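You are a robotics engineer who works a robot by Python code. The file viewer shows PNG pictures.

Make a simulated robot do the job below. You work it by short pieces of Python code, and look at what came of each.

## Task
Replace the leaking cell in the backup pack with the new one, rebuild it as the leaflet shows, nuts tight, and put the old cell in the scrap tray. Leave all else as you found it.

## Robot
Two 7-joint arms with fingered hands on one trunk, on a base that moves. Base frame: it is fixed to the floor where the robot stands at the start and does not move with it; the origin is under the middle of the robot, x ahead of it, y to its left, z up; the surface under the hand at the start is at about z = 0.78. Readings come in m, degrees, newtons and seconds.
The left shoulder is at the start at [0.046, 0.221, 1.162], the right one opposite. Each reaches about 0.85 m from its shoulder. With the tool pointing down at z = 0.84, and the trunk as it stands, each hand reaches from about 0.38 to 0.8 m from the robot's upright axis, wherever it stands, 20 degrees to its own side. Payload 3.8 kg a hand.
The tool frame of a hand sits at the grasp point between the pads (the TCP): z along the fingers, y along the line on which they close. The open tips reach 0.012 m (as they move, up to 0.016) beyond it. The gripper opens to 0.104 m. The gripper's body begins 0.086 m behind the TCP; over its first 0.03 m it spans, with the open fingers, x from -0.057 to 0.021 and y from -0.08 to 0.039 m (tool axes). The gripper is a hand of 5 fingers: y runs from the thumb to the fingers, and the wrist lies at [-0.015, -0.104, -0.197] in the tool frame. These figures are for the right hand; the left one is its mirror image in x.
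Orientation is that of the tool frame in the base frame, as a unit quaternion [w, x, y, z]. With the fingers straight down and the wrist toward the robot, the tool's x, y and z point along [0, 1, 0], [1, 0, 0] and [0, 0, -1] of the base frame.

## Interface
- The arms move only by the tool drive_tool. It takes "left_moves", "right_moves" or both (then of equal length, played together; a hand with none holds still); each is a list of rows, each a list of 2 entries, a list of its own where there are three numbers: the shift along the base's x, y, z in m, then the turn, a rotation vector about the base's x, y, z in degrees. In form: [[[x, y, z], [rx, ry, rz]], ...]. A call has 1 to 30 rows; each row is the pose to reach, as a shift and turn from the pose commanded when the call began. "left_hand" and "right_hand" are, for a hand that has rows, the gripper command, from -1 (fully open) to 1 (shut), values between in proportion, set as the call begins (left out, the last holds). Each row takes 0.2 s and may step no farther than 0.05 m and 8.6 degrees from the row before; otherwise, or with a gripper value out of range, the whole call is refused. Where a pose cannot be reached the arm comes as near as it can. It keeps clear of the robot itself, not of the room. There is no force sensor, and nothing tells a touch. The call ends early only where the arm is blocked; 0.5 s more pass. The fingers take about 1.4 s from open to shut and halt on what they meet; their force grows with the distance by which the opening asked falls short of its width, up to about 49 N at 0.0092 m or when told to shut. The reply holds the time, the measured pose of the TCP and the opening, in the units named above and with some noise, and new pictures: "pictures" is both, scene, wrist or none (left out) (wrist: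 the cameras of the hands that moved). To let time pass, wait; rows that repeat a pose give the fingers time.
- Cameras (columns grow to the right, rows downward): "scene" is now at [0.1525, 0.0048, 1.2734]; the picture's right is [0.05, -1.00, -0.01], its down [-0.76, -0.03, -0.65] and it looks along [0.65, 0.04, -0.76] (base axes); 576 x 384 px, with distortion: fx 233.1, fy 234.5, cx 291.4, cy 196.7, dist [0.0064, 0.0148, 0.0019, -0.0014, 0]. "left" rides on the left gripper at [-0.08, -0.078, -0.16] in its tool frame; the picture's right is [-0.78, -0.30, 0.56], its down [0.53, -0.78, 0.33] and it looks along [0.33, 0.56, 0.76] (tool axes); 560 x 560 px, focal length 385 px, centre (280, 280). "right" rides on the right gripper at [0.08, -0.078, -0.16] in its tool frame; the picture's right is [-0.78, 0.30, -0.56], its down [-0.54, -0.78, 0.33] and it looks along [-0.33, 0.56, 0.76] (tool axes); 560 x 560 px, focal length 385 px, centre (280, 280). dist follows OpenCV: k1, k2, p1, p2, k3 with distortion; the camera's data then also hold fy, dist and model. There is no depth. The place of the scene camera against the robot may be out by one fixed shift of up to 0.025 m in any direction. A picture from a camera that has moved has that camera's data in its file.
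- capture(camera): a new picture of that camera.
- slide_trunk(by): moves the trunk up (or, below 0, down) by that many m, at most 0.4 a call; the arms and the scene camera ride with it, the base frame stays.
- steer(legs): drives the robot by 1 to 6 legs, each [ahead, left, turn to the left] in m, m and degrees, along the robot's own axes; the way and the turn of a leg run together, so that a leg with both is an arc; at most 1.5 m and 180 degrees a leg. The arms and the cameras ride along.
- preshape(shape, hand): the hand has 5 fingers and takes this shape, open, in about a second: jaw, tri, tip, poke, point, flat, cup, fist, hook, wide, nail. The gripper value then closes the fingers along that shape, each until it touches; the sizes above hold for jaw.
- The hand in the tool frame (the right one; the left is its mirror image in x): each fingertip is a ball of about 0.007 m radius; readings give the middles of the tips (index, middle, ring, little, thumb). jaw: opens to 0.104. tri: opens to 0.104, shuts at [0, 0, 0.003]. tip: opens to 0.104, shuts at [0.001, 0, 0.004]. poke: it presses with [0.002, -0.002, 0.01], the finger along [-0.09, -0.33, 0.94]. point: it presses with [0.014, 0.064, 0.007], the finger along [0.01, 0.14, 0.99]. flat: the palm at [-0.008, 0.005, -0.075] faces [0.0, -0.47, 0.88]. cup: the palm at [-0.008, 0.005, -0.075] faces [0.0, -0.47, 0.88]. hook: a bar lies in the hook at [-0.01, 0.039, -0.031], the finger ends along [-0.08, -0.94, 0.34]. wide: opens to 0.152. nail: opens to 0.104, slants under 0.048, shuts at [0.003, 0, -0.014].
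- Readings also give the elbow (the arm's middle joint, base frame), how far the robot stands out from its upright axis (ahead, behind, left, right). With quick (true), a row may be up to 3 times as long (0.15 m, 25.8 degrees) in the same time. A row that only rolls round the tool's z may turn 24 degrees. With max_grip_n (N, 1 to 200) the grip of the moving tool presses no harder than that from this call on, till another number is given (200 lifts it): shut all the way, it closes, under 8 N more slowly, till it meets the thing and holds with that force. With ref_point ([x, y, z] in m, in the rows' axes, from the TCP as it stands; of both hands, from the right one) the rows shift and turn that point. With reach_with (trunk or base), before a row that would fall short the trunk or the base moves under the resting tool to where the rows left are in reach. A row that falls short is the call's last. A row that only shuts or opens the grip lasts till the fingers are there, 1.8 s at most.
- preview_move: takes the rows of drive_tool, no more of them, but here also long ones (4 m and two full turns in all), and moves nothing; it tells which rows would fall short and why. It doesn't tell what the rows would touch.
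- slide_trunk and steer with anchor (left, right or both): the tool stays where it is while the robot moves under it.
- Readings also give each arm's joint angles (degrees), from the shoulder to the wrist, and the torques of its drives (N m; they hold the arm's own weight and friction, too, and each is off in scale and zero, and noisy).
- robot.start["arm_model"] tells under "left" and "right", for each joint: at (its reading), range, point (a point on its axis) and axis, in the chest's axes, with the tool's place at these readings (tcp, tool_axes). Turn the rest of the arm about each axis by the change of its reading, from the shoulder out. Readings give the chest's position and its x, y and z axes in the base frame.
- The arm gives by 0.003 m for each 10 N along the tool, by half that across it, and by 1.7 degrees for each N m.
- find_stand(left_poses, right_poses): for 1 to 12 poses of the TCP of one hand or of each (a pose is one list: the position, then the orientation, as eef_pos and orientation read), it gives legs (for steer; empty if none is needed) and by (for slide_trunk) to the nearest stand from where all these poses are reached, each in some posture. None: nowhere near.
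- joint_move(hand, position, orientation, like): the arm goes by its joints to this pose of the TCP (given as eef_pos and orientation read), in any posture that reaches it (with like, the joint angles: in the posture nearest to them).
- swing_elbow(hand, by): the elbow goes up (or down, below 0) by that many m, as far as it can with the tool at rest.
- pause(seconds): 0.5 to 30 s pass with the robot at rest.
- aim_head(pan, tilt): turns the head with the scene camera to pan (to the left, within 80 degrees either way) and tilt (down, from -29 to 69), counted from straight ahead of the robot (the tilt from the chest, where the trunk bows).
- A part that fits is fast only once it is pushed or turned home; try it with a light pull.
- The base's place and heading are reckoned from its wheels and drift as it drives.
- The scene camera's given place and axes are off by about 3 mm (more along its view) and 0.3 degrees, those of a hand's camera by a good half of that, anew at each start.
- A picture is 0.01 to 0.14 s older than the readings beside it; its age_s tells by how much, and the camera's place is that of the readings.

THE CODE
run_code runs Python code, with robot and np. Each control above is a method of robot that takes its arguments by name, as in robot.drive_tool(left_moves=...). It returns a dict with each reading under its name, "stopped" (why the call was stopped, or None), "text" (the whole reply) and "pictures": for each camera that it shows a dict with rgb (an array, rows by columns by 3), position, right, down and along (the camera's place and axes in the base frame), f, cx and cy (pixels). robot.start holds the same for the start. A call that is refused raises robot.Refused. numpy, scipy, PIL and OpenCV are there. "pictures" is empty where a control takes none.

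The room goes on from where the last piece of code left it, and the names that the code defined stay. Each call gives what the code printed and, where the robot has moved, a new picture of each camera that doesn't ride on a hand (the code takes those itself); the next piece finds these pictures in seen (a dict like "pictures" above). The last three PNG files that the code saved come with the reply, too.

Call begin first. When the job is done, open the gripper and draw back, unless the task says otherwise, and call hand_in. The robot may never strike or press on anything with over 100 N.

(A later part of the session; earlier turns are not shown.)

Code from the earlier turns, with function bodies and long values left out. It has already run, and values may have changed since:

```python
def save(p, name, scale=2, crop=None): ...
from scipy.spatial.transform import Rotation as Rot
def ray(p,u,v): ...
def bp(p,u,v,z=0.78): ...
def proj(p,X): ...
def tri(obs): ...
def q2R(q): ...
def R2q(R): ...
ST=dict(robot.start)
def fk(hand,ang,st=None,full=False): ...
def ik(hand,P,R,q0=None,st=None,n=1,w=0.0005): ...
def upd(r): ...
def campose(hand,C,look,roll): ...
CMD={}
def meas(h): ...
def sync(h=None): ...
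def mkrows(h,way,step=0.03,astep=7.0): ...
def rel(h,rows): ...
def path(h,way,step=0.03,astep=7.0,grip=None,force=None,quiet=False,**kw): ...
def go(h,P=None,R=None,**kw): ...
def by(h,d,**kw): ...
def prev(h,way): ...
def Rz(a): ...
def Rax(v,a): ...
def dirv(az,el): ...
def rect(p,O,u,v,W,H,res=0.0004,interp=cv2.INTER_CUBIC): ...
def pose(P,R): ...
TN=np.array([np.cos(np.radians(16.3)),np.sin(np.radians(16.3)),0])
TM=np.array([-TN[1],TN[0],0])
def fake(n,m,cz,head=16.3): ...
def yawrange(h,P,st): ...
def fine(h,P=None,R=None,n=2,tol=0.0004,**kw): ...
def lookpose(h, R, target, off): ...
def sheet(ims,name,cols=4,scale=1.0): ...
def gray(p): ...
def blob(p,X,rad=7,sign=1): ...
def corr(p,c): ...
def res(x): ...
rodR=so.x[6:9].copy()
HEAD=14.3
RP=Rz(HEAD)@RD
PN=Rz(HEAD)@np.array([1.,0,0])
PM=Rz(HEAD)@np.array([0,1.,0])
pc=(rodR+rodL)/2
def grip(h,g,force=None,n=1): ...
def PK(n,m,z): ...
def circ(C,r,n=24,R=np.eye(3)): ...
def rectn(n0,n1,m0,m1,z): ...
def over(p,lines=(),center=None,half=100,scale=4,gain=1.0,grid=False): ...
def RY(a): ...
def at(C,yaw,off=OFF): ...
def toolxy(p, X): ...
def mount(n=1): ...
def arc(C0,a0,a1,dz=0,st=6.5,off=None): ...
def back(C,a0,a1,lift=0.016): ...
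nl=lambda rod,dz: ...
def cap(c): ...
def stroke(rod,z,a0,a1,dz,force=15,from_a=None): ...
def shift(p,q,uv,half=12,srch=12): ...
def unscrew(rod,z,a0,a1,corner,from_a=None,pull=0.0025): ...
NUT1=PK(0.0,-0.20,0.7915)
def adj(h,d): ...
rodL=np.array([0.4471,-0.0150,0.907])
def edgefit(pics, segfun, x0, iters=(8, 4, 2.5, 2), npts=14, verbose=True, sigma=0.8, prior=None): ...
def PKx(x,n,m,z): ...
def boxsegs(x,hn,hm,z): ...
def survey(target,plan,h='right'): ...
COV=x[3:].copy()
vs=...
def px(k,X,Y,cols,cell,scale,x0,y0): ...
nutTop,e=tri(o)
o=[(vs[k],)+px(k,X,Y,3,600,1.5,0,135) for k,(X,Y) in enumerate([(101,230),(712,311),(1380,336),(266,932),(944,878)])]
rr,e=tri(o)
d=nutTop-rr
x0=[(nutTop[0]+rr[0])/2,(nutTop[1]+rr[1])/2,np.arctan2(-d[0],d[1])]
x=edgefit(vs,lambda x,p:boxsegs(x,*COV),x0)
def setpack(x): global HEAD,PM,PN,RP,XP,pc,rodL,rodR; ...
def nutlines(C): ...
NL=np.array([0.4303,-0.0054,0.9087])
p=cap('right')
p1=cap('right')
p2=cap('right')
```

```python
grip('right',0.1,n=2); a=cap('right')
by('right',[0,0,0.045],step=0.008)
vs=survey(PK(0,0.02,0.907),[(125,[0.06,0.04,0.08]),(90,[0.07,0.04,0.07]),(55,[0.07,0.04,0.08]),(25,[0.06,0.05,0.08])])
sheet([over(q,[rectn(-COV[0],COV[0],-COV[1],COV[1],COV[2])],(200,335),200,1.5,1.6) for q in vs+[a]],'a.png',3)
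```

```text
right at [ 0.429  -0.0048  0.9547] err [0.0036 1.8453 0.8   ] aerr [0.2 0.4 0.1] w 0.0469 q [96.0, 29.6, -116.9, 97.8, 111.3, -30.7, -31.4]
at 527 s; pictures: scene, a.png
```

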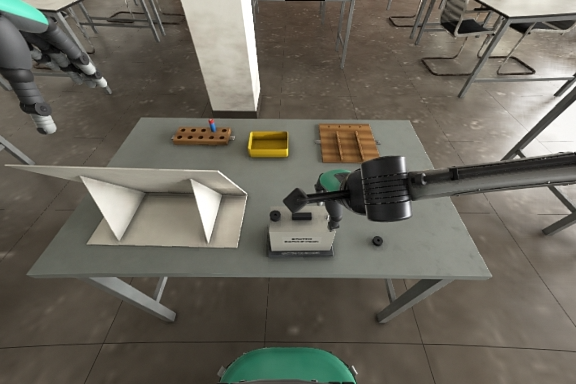

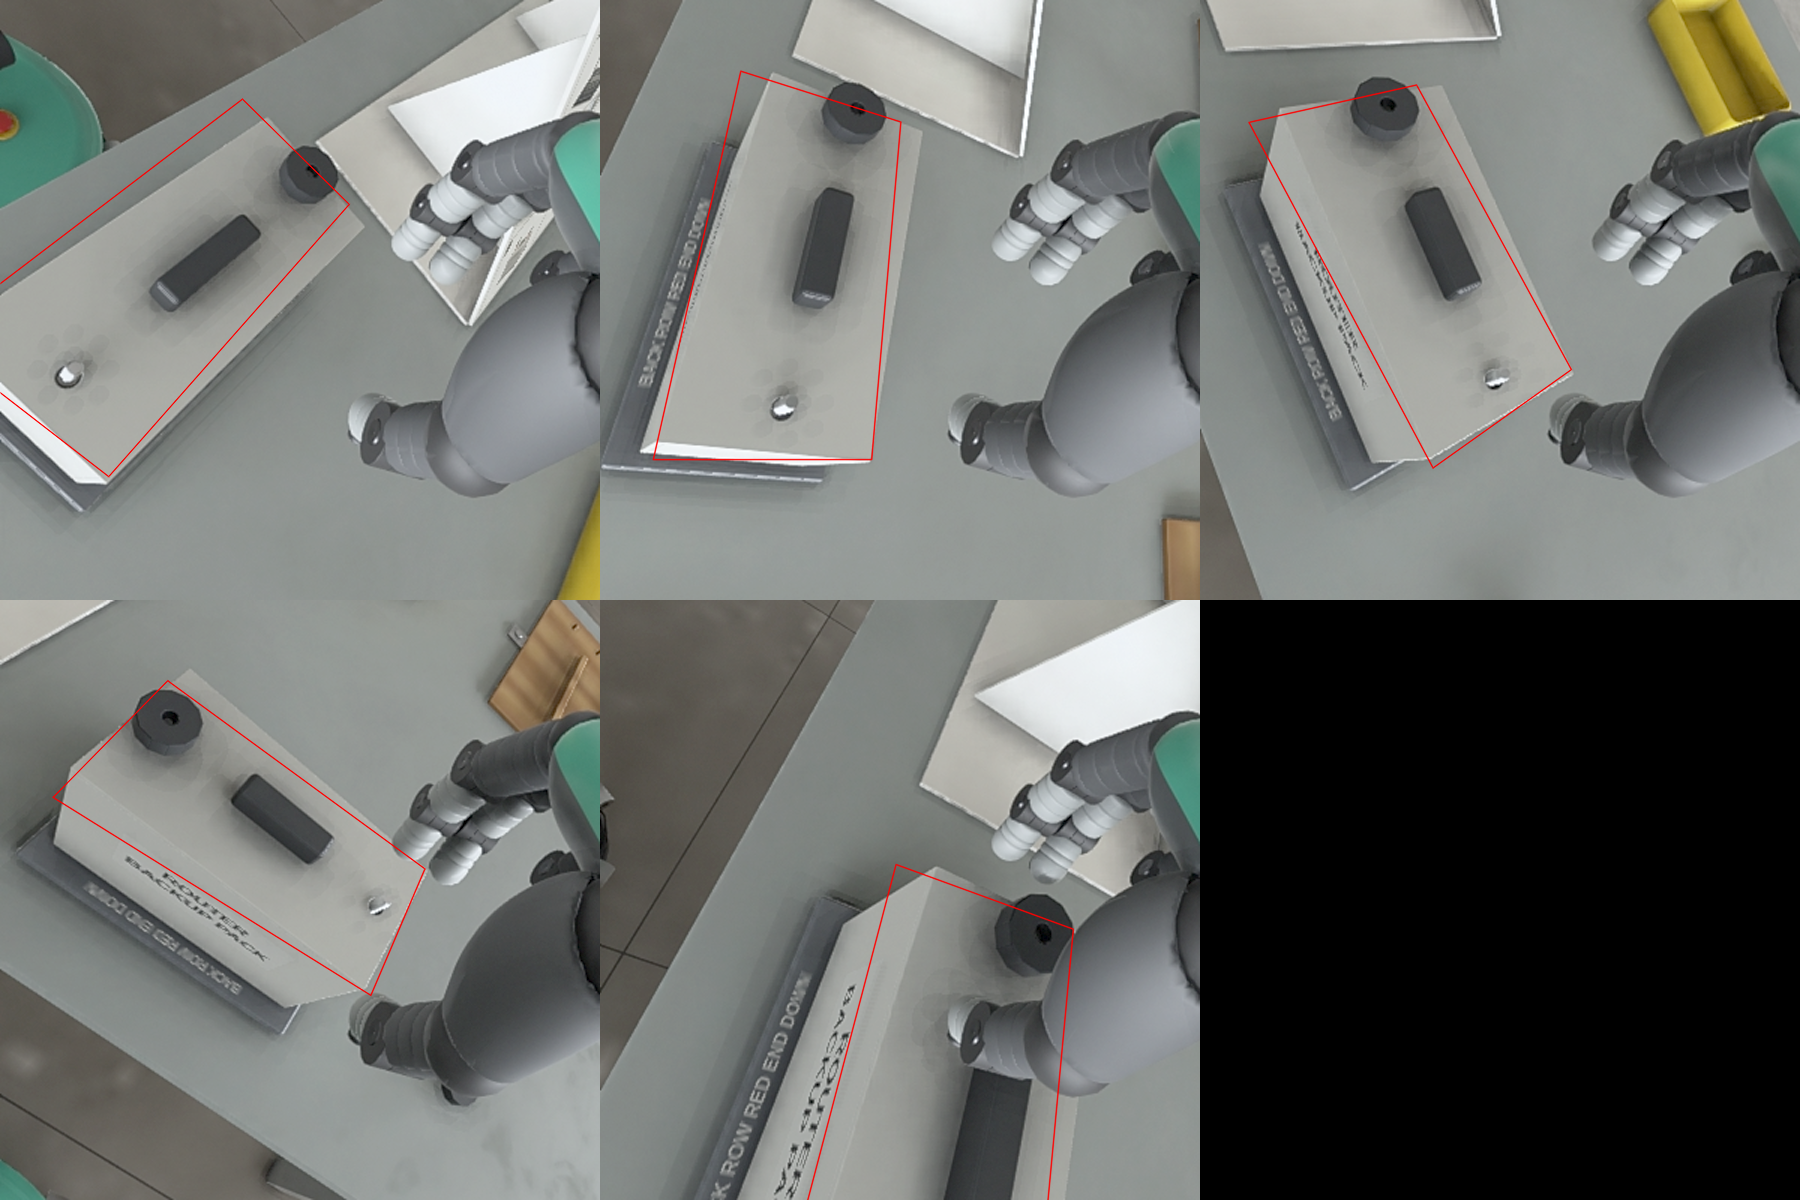

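```python
o=[(vs[k],)+px(k,X,Y,3,600,1.5,0,135) for k,(X,Y) in enumerate([(312,171),(857,108),(1388,104),(171,717)])]
nutTop,e=tri(o); print(nutTop,e)
o=[(vs[k],)+px(k,X,Y,3,600,1.5,0,135) for k,(X,Y) in enumerate([(74,367),(788,400),(1500,374),(381,901)])]
rr,e=tri(o); print(rr,e)
d=nutTop-rr; x0=[(nutTop[0]+rr[0])/2,(nutTop[1]+rr[1])/2,np.arctan2(-d[0],d[1])]
setpack(edgefit(vs,lambda x,p:boxsegs(x,*COV),x0))
NL=np.array([(nutTop[0]+rodL[0])/2,(nutTop[1]+rodL[1])/2,0.9095])
go('right',*at(NL+[0,0,0.05],22)); go('right',*at(NL+[0,0,0.016],22)); go('right',*at(NL,22),step=0.008)
p=cap('right')
grip('right',1,force=12,n=2); print(ST['right_width'],ST['right_fingertips'],ST['right_joint torques']); q=cap('right')
by('right',[0,0,0.004],step=0.002); q2=cap('right')
print(shift(q,q2,proj(q,PK(-COV[0],COV[1],COV[2]))),shift(q,q2,(275,352),half=18),ST['right_joint torques'],ST['right_fingertips'])
sheet([over(x,[],(250,335),75,4,1.6) for x in (p,q,q2)],'a.png',3)
```

```text
[ 0.4414 -0.0003  0.9123] [0.0012 0.0016 0.0005 0.0006]
[ 0.4793 -0.1229  0.9022] [0.0008 0.0015 0.001  0.0001]
edgefit [ 0.4616 -0.0631  0.2916] n 144 med res 0.77
pack [ 0.4616 -0.0631] 16.71 rods [ 0.4803 -0.1254  0.907 ] [ 0.4429 -0.0008  0.907 ]
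right at [ 0.4425 -0.0001  0.9612] err [1.2382 0.8244 1.7   ] aerr [-0.  -0.3  0. ] w 0.0469 q [91.1, 22.5, -109.9, 110.1, 42.9, -71.1, 96.0]
right at [0.441  0.001  0.9261] err [-0.2618  1.9244  0.6   ] aerr [ 0.3 -0.   0. ] w 0.0469 q [87.0, 21.3, -112.3, 107.1, 38.2, -68.7, 98.2]
right at [0.4411 0.0003 0.911 ] err [-0.1618  1.2244  1.5   ] aerr [ 0.3 -0.   0. ] w 0.0469 q [85.1, 20.6, -113.0, 105.4, 36.3, -67.8, 98.7]
0.0202 [[0.0082, 0.016, 0.0041], [-0.0085, 0.0151, 0.0024], [-0.0251, -0.0055, -0.062], [-0.0356, -0.0075, -0.0668], [-0.0005, -0.0183, 0.0026]] [16.5, -0.61, 9.02, 1.09, -0.74, 0.0, 0.04]
right at [0.4411 0.0005 0.9138] err [-0.1618  1.4244  0.3   ] aerr [ 0.3  0.1 -0.1] w 0.02 q [86.2, 20.4, -113.5, 105.8, 37.0, -67.6, 99.2]
(array([-4.0785,  1.8378]), 0.9529675245285034) (array([-0.0978, -0.2084]), 0.9821400046348572) [15.47, -1.12, 8.18, 0.9, -0.58, -0.11, -0.07] [[0.0082, 0.016, 0.0041], [-0.0098, 0.0154, 0.0038], [-0.0242, -0.0037, -0.0644], [-0.0372, -0.0062, -0.0698], [-0.0005, -0.0183, 0.0026]]
at 534 s; pictures: scene, a.png
```

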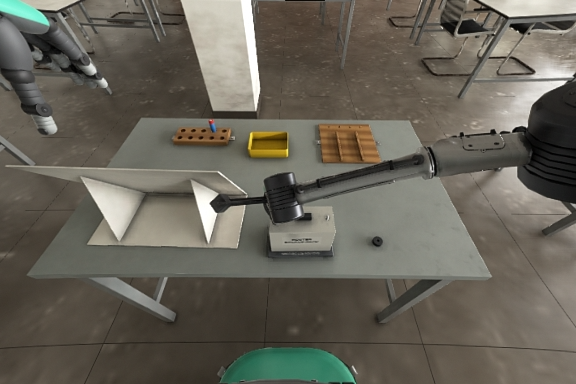

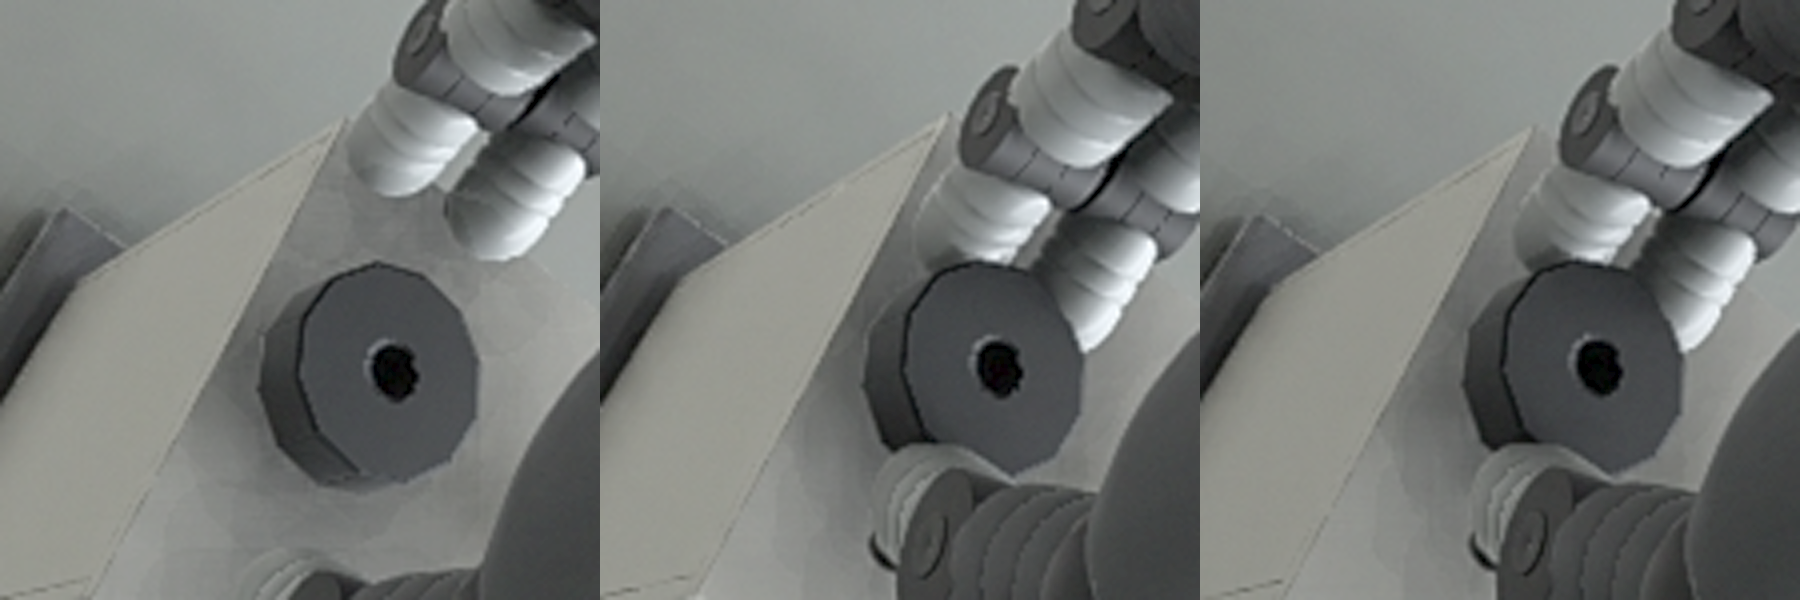

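```python
go('right',*at(NL+[0,0,0.05],22),step=0.008)
NUT2=NUT1-0.075*TM; NUT2[2]=0.7915
go('right',*at([NUT2[0],NUT2[1],0.96],14.3)); go('right',*at(NUT2+[0,0,0.02],14.3)); a=cap('right')
for z in (0.796,0.7935,0.792):
    go('right',*at([NUT2[0],NUT2[1],z],14.3),step=0.008); print(ST['right_joint torques'])
grip('right',0.15,n=2); b=cap('right')
go('right',*at(NUT2+[0,0,0.03],14.3),step=0.01); c=cap('right')
go('right',*at([NUT2[0],NUT2[1],0.96],14.3))
sheet([over(x,[],(250,335),75,4,1.6) for x in (a,b,c)],'a.png',3)
```

```text
right at [0.4419 0.0003 0.9603] err [0.6382 1.2244 0.8   ] aerr [ 0.3 -0.  -0.1] w 0.02 q [91.4, 22.4, -110.4, 110.2, 43.0, -70.6, 96.8]
right at [ 0.5319 -0.3437  0.9597] err [-0.3361  0.8956 -0.3   ] aerr [0.2 0.1 0.1] w 0.02 q [97.6, 85.8, -119.0, 122.7, 44.6, -45.5, 58.7]
right at [ 0.5337 -0.3447  0.8128] err [ 1.4639 -0.1044  1.3   ] aerr [0.2 0.1 0.1] w 0.02 q [79.3, 70.0, -123.9, 105.1, 15.7, -32.1, 89.0]
right at [ 0.5346 -0.3422  0.7985] err [2.3639 2.3956 2.5   ] aerr [0.2 0.1 0.1] w 0.02 q [76.2, 67.9, -122.7, 102.6, 12.9, -31.4, 92.0]
[10.18, 3.07, 6.67, 1.1, -0.36, -0.05, 0.01]
right at [ 0.5322 -0.3423  0.7947] err [-0.0361  2.2956  1.2   ] aerr [0.2 0.1 0.1] w 0.02 q [75.5, 67.7, -122.5, 102.2, 12.3, -31.2, 92.6]
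[10.02, 3.09, 6.83, 0.9, -0.42, -0.11, 0.06]
right at [ 0.5324 -0.3425  0.7947] err [0.1639 2.0956 2.7   ] aerr [0.2 0.1 0.1] w 0.02 q [75.5, 67.7, -122.5, 102.1, 12.2, -31.2, 92.6]
[9.9, 2.73, 6.84, 1.05, -0.42, -0.04, 0.06]
right at [ 0.5311 -0.3418  0.8227] err [-1.1361  2.7956  1.2   ] aerr [0.2 0.1 0.1] w 0.0436 q [79.7, 71.3, -122.8, 106.9, 17.5, -33.0, 86.5]
right at [ 0.5327 -0.3425  0.9609] err [0.4639 2.0956 0.9   ] aerr [0.2 0.1 0.1] w 0.0436 q [94.9, 86.2, -115.4, 122.9, 45.3, -46.1, 57.8]
at 548 s; pictures: scene, a.png
```

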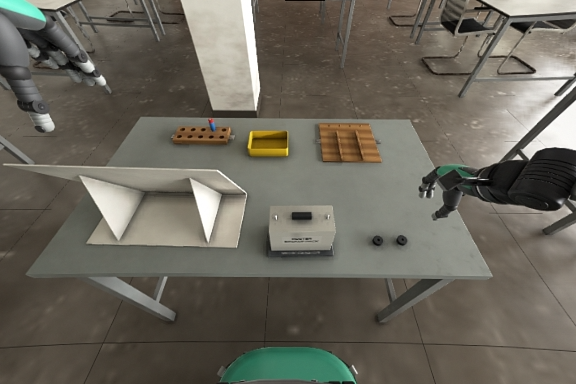

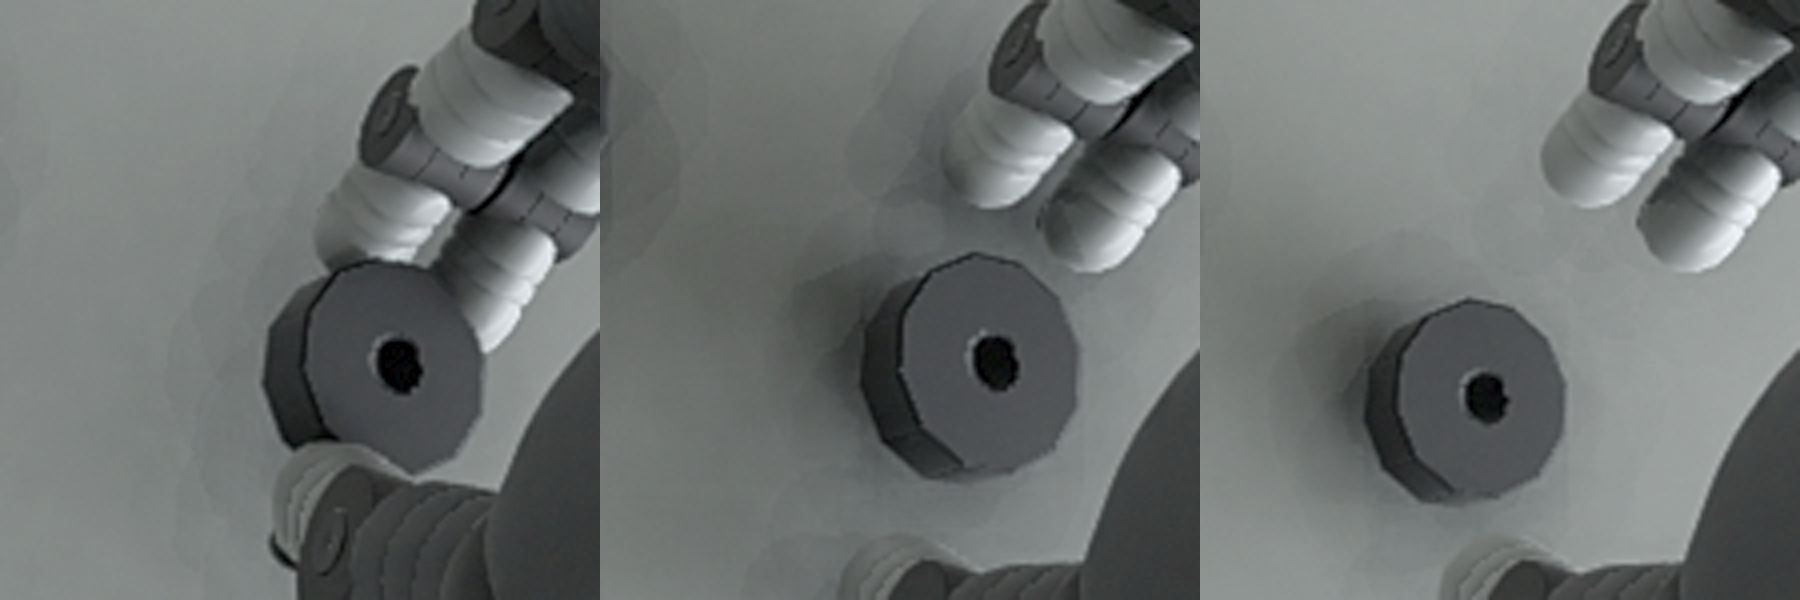

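```python
adj('right',[0.0003,0.0017,0.0011])
def fgo(P,R,h='right',k=0.25,**kw):
    # move in free air and let the reading trim my idea of the commanded pose
    r=go(h,P,R,**kw)
    e=meas(h)[0]-CMD[h][0]
    if not r.get('stopped') and np.linalg.norm(e)<0.005: adj(h,k*e)
    return r
Z0=np.zeros(3)
fgo(PK(0,0,0.96),RP); grip('right',0.35); a=cap('right')
fgo(PK(0,0,0.9055),RP,step=0.012); b=cap('right')
cl=lambda dz=0:[rectn(-COV[0],COV[0],-COV[1],COV[1],COV[2]+dz),rectn(-0.006,0.006,-0.025,0.025,0.908+dz),circ(PK(0,0.065,COV[2]+dz),0.0045)]
grip('right',1,force=20,n=2); print(ST['right_width'],ST['right_fingertips'],ST['right_joint torques']); c=cap('right'); COVER_GRIP=c
go('right',PK(0,0,0.9155),RP,step=0.004); d=cap('right'); print(ST['right_joint torques'])
sheet([over(x,cl(dz),(210,335),150,3,1.6) for x,dz in ((a,0),(b,0),(c,0),(d,0.01))],'a.png',2)
```

```text
right at [ 0.4626 -0.0622  0.9613] err [0.9747 0.8942 1.3   ] aerr [-0.1  0.2 -0.3] w 0.0436 q [87.3, 34.4, -107.5, 116.1, 39.3, -73.3, 94.9]
right at [ 0.4618 -0.0635  0.9058] err [ 0.1747 -0.4058  0.3   ] aerr [-0.   0.2 -0.3] w 0.0345 q [81.8, 32.3, -111.0, 111.3, 32.3, -69.6, 97.9]
0.0082 [[0.008, 0.0081, 0.004], [-0.0093, 0.0079, 0.0029], [-0.0251, -0.0064, -0.0601], [-0.0357, -0.0079, -0.0653], [0.0002, -0.0129, 0.0022]] [15.36, 0.21, 8.15, 1.5, -0.57, -0.06, -0.01]
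right at [ 0.4615 -0.0638  0.9152] err [-0.1253 -0.7058 -0.3   ] aerr [-0.   0.2 -0.3] w 0.0079 q [82.5, 32.8, -110.2, 112.2, 33.3, -70.3, 97.3]
[16.0, 0.67, 8.86, 1.27, -0.76, -0.05, -0.03]
at 556 s; pictures: scene, a.png
```

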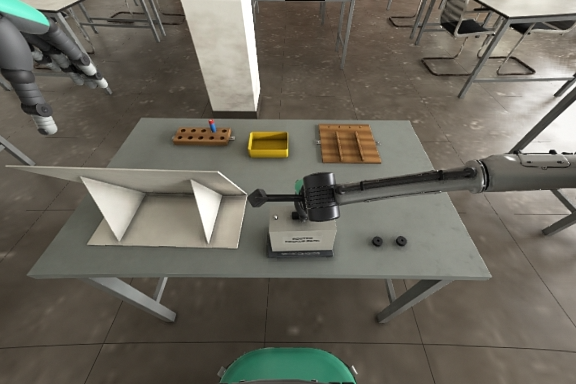

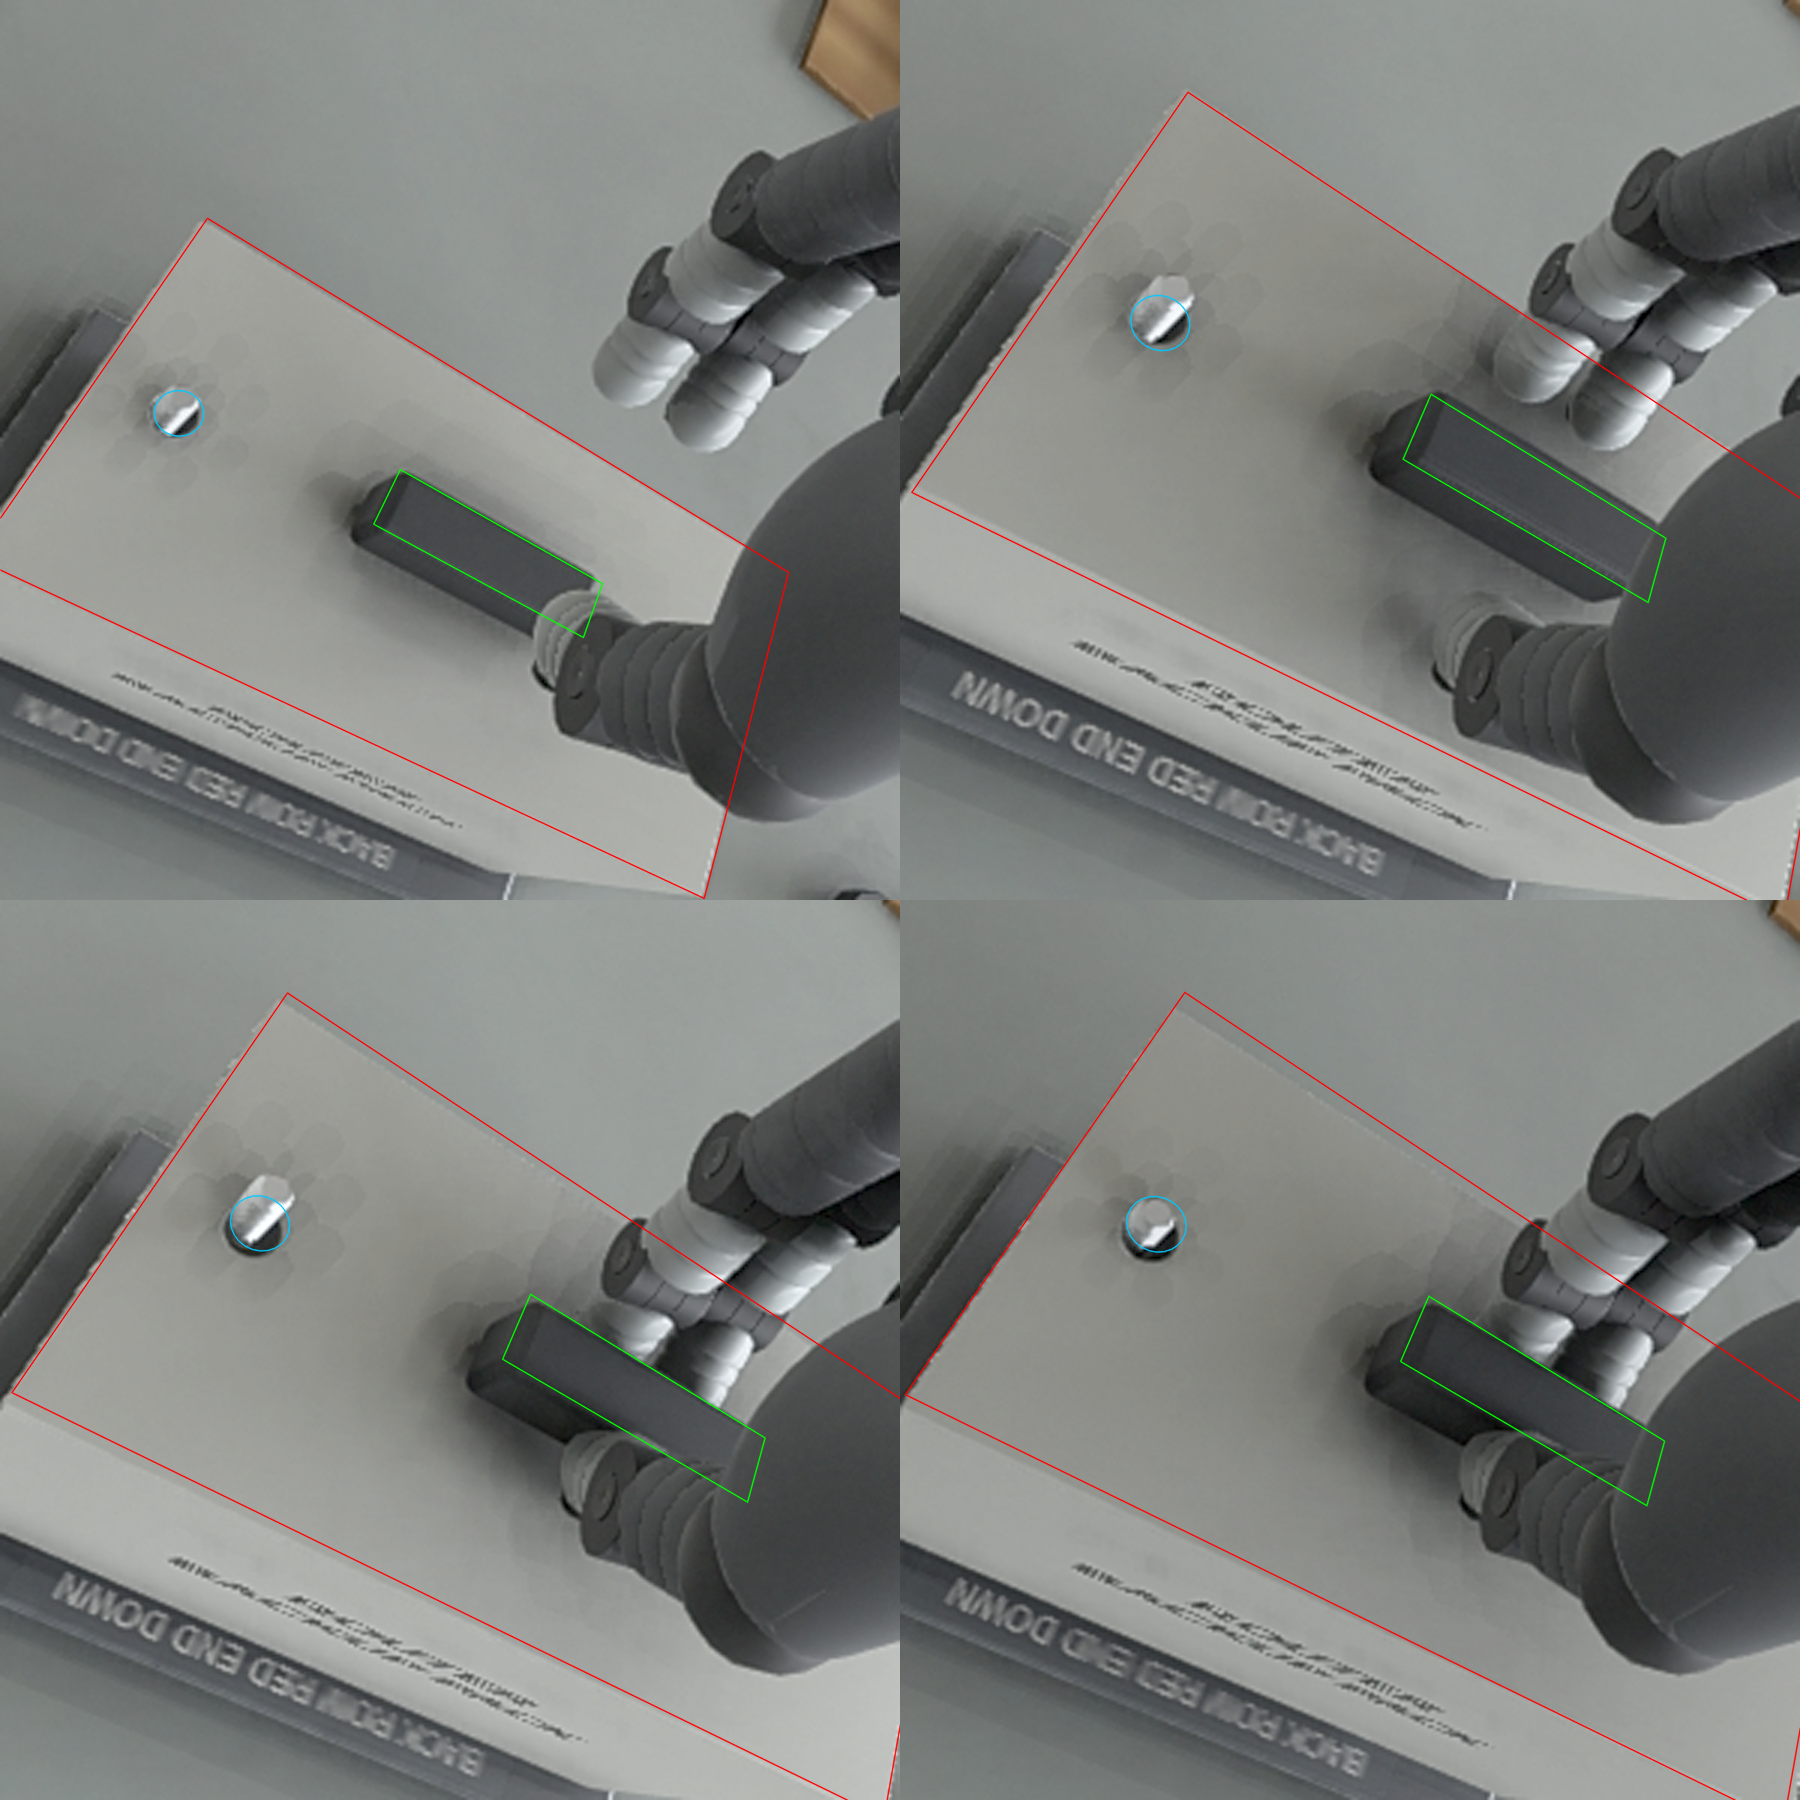

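```python
go('right',PK(0.0008,0,0.96),RP,step=0.006); a=cap('right'); sa=cap('scene')
go('right',PK(0.0008,0,1.06),RP,step=0.008); b=cap('right'); sb=cap('scene'); print(ST['right_joint torques'],ST['right_fingertips'])
COVER_HELD=b
sheet([over(a,cl(0.0545),(210,335),150,3,1.6),over(b,cl(0.1545),(210,335),150,3,1.6),over(sa,[],(300,215),75,6,1.3),over(sb,[],(300,215),75,6,1.3)],'a.png',2)
```

```text
right at [ 0.4622 -0.0631  0.9598] err [-0.1916 -0.2358 -0.2   ] aerr [0.1 0.2 0.1] w 0.0079 q [87.3, 34.8, -107.4, 116.4, 39.0, -73.0, 94.4]
right at [ 0.4615 -0.0634  1.0585] err [-0.8916 -0.5358 -1.5   ] aerr [0.1 0.2 0.1] w 0.0075 q [97.4, 37.4, -99.6, 121.3, 53.4, -79.4, 88.7]
[15.77, 0.5, 9.62, 0.34, -0.82, -0.05, 0.07] [[0.0089, 0.0062, 0.0041], [-0.0093, 0.0088, 0.002], [-0.0248, -0.0053, -0.0656], [-0.0367, -0.0057, -0.0707], [0.0002, -0.0129, 0.0022]]
at 562 s; pictures: scene, a.png
```

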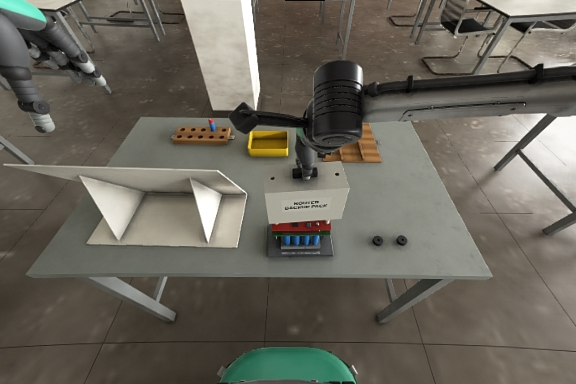

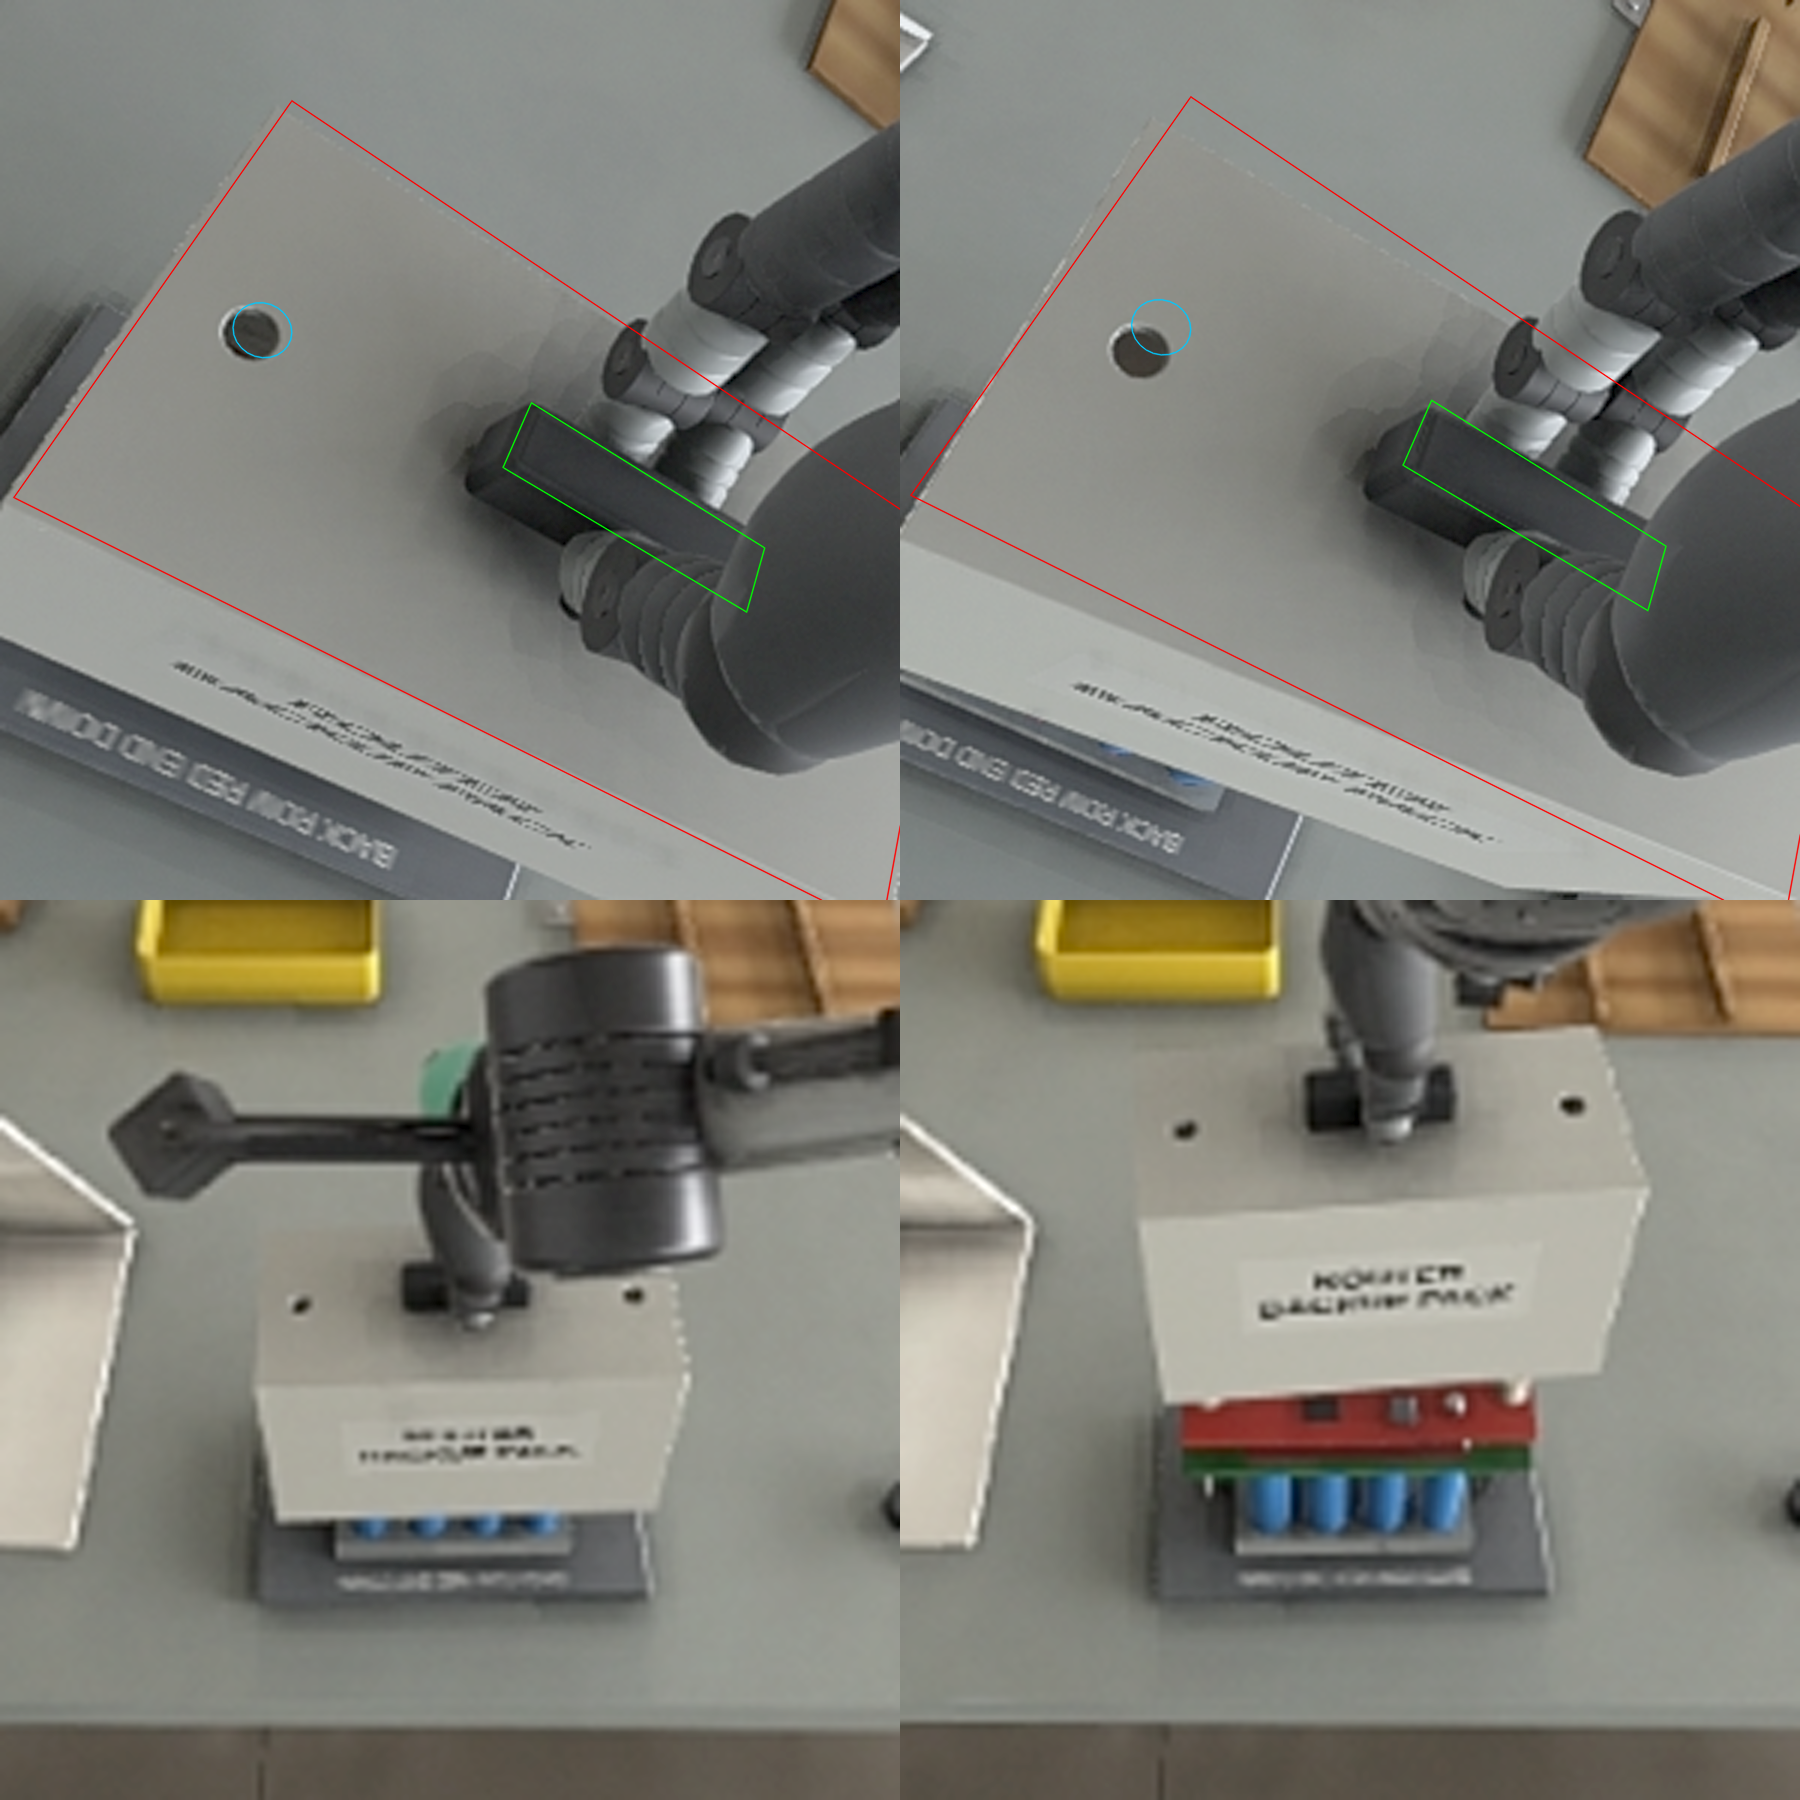

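```python
def jac(h):
    q=np.array(ST[h+'_joint angles'],float); P,R=fk(h,q); J=np.zeros((6,7))
    for i in range(7):
        d=q.copy(); d[i]+=0.1; P2,R2=fk(h,d)
        J[:3,i]=(P2-P)/np.radians(0.1); J[3:,i]=Rot.from_matrix(R2@R.T).as_rotvec()/np.radians(0.1)
    return J
def tau(h): return np.array(ST[h+'_joint torques'])
SIG=np.array([0.3,0.35,0.12,0.12,0.04,0.04,0.03])
def force(h,t0):
    # force that the hand puts on things, against the torques t0
    J=jac(h)[:3]; return np.linalg.lstsq(J.T/SIG[:,None],(tau(h)-t0)/SIG,rcond=None)[0]
def down(zmin,dz=0.0015,lim=2.5,h='right',watch=None):
    t0=tau(h); out=[]
    while CMD[h][0][2]>zmin+1e-6:
        by(h,[0,0,-min(dz,CMD[h][0][2]-zmin)],quiet=True); F=force(h,t0)
        print('  z',round(CMD[h][0][2],4),'meas',ST[h+'_eef_pos'][2],'F',F.round(1))
        if watch is not None: watch.append(cap(h))
        if F[2]<-lim: return True
    return False
T0=np.array([0.4625,-0.0788,0])
def TB(n,m,z): return T0+n*TN+m*TM+np.array([0,0,z])
COVP=TB(0.19,-0.33,0.8975)
fgo([COVP[0],COVP[1],1.06],RY(14)); fgo(COVP+[0,0,0.03],RY(14)); fgo(COVP+[0,0,0.008],RY(14),step=0.008)
print(down(0.889,lim=3.5)); a=cap('right'); save(a,'a.png',1.5)
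```

```text
right at [ 0.7353 -0.3432  1.0584] err [-2.183  -0.9909 -1.6   ] aerr [ 0.3 -0.1  0.1] w 0.0061 q [93.0, 58.1, -97.3, 73.6, 79.2, -49.3, 22.7]
right at [ 0.7369 -0.3426  0.9271] err [-0.583  -0.3909 -0.4   ] aerr [ 0.3 -0.1  0.1] w 0.0066 q [81.0, 52.4, -101.6, 64.9, 77.2, -33.8, 24.8]
right at [ 0.7381 -0.3408  0.9048] err [ 0.617   1.4091 -0.7   ] aerr [ 0.3 -0.1  0.1] w 0.0066 q [78.4, 50.6, -101.4, 62.2, 77.1, -31.5, 24.5]
  z 0.9038 meas 0.904 F [ 1.   0.4 -0.9]
  z 0.9023 meas 0.9027 F [ 0.7  0.4 -1. ]
  z 0.9008 meas 0.9 F [ 1.2  0.4 -1.6]
  z 0.8993 meas 0.8997 F [ 0.1  0.2 -0.5]
  z 0.8978 meas 0.8995 F [ 1.8  0.5 -2.5]
  z 0.8963 meas 0.8979 F [ 2.5  0.9 -4.9]
True
at 571 s; pictures: scene, a.png
```

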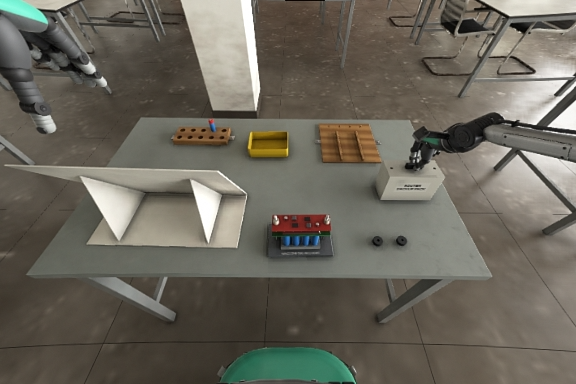

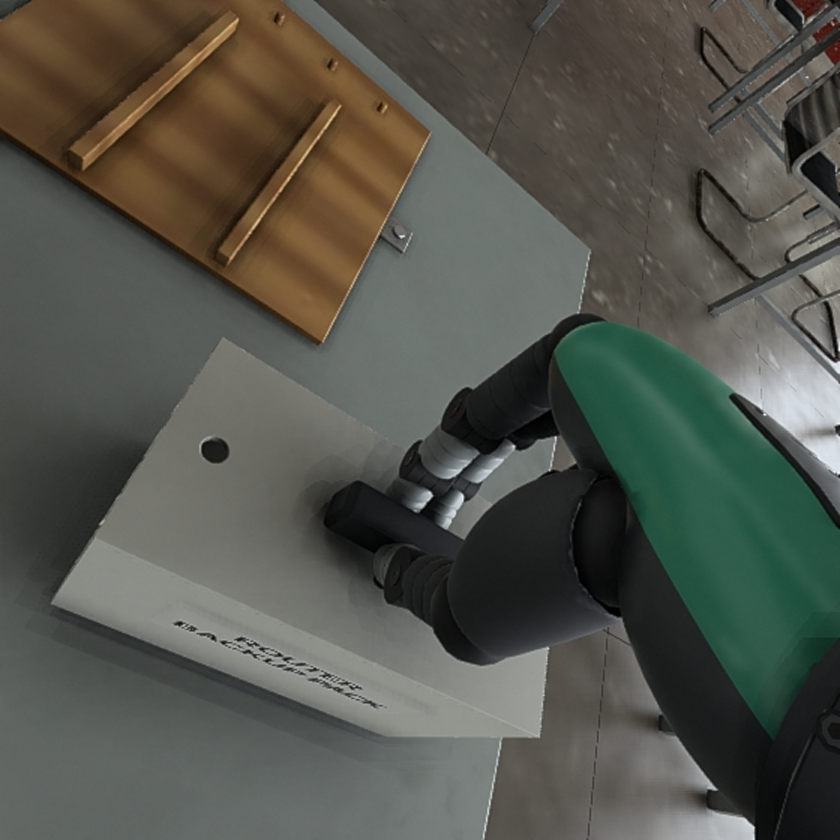

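```python
by('right',[0,0,-0.001]); COVP=CMD['right'][0].copy()
grip('right',0.3,n=2); a=cap('right')
by('right',[0,0,0.08],step=0.015)
fgo(PK(0,-0.1,1.0),RP)
vs=survey(PK(0,0.0,0.87),[(10,[0.06,0.07,0.08]),(20,[0.06,0.02,0.08]),(55,[0.07,0.04,0.08]),(95,[0.07,0.04,0.08]),(130,[0.06,0.04,0.08]),(170,[0.06,0.05,0.08])])
sheet([over(q,[],PK(0,0,0.86),150,3,1.3) for q in vs[:4]],'a.png',2)
sheet([over(q,[],PK(0,0,0.86),150,3,1.3) for q in vs[4:]],'b.png',2)
```

```text
right at [ 0.737  -0.3422  0.8976] err [-0.6373 -0.3432  2.275 ] aerr [ 0.3 -0.1  0.1] w 0.0072 q [79.4, 50.0, -104.5, 61.4, 78.6, -29.7, 24.8]
right at [ 0.7381 -0.3419  0.9761] err [ 0.4627 -0.0432  0.775 ] aerr [ 0.3 -0.1  0.1] w 0.0378 q [86.4, 55.3, -100.9, 69.6, 77.7, -39.5, 24.7]
right at [ 0.4892 -0.1588  0.9999] err [-1.1734  0.0728 -0.1   ] aerr [ 0.1 -0.1  0.1] w 0.0378 q [89.4, 56.5, -103.9, 126.5, 42.0, -68.9, 81.6]
at 587 s; pictures: scene, a.png, b.png
```

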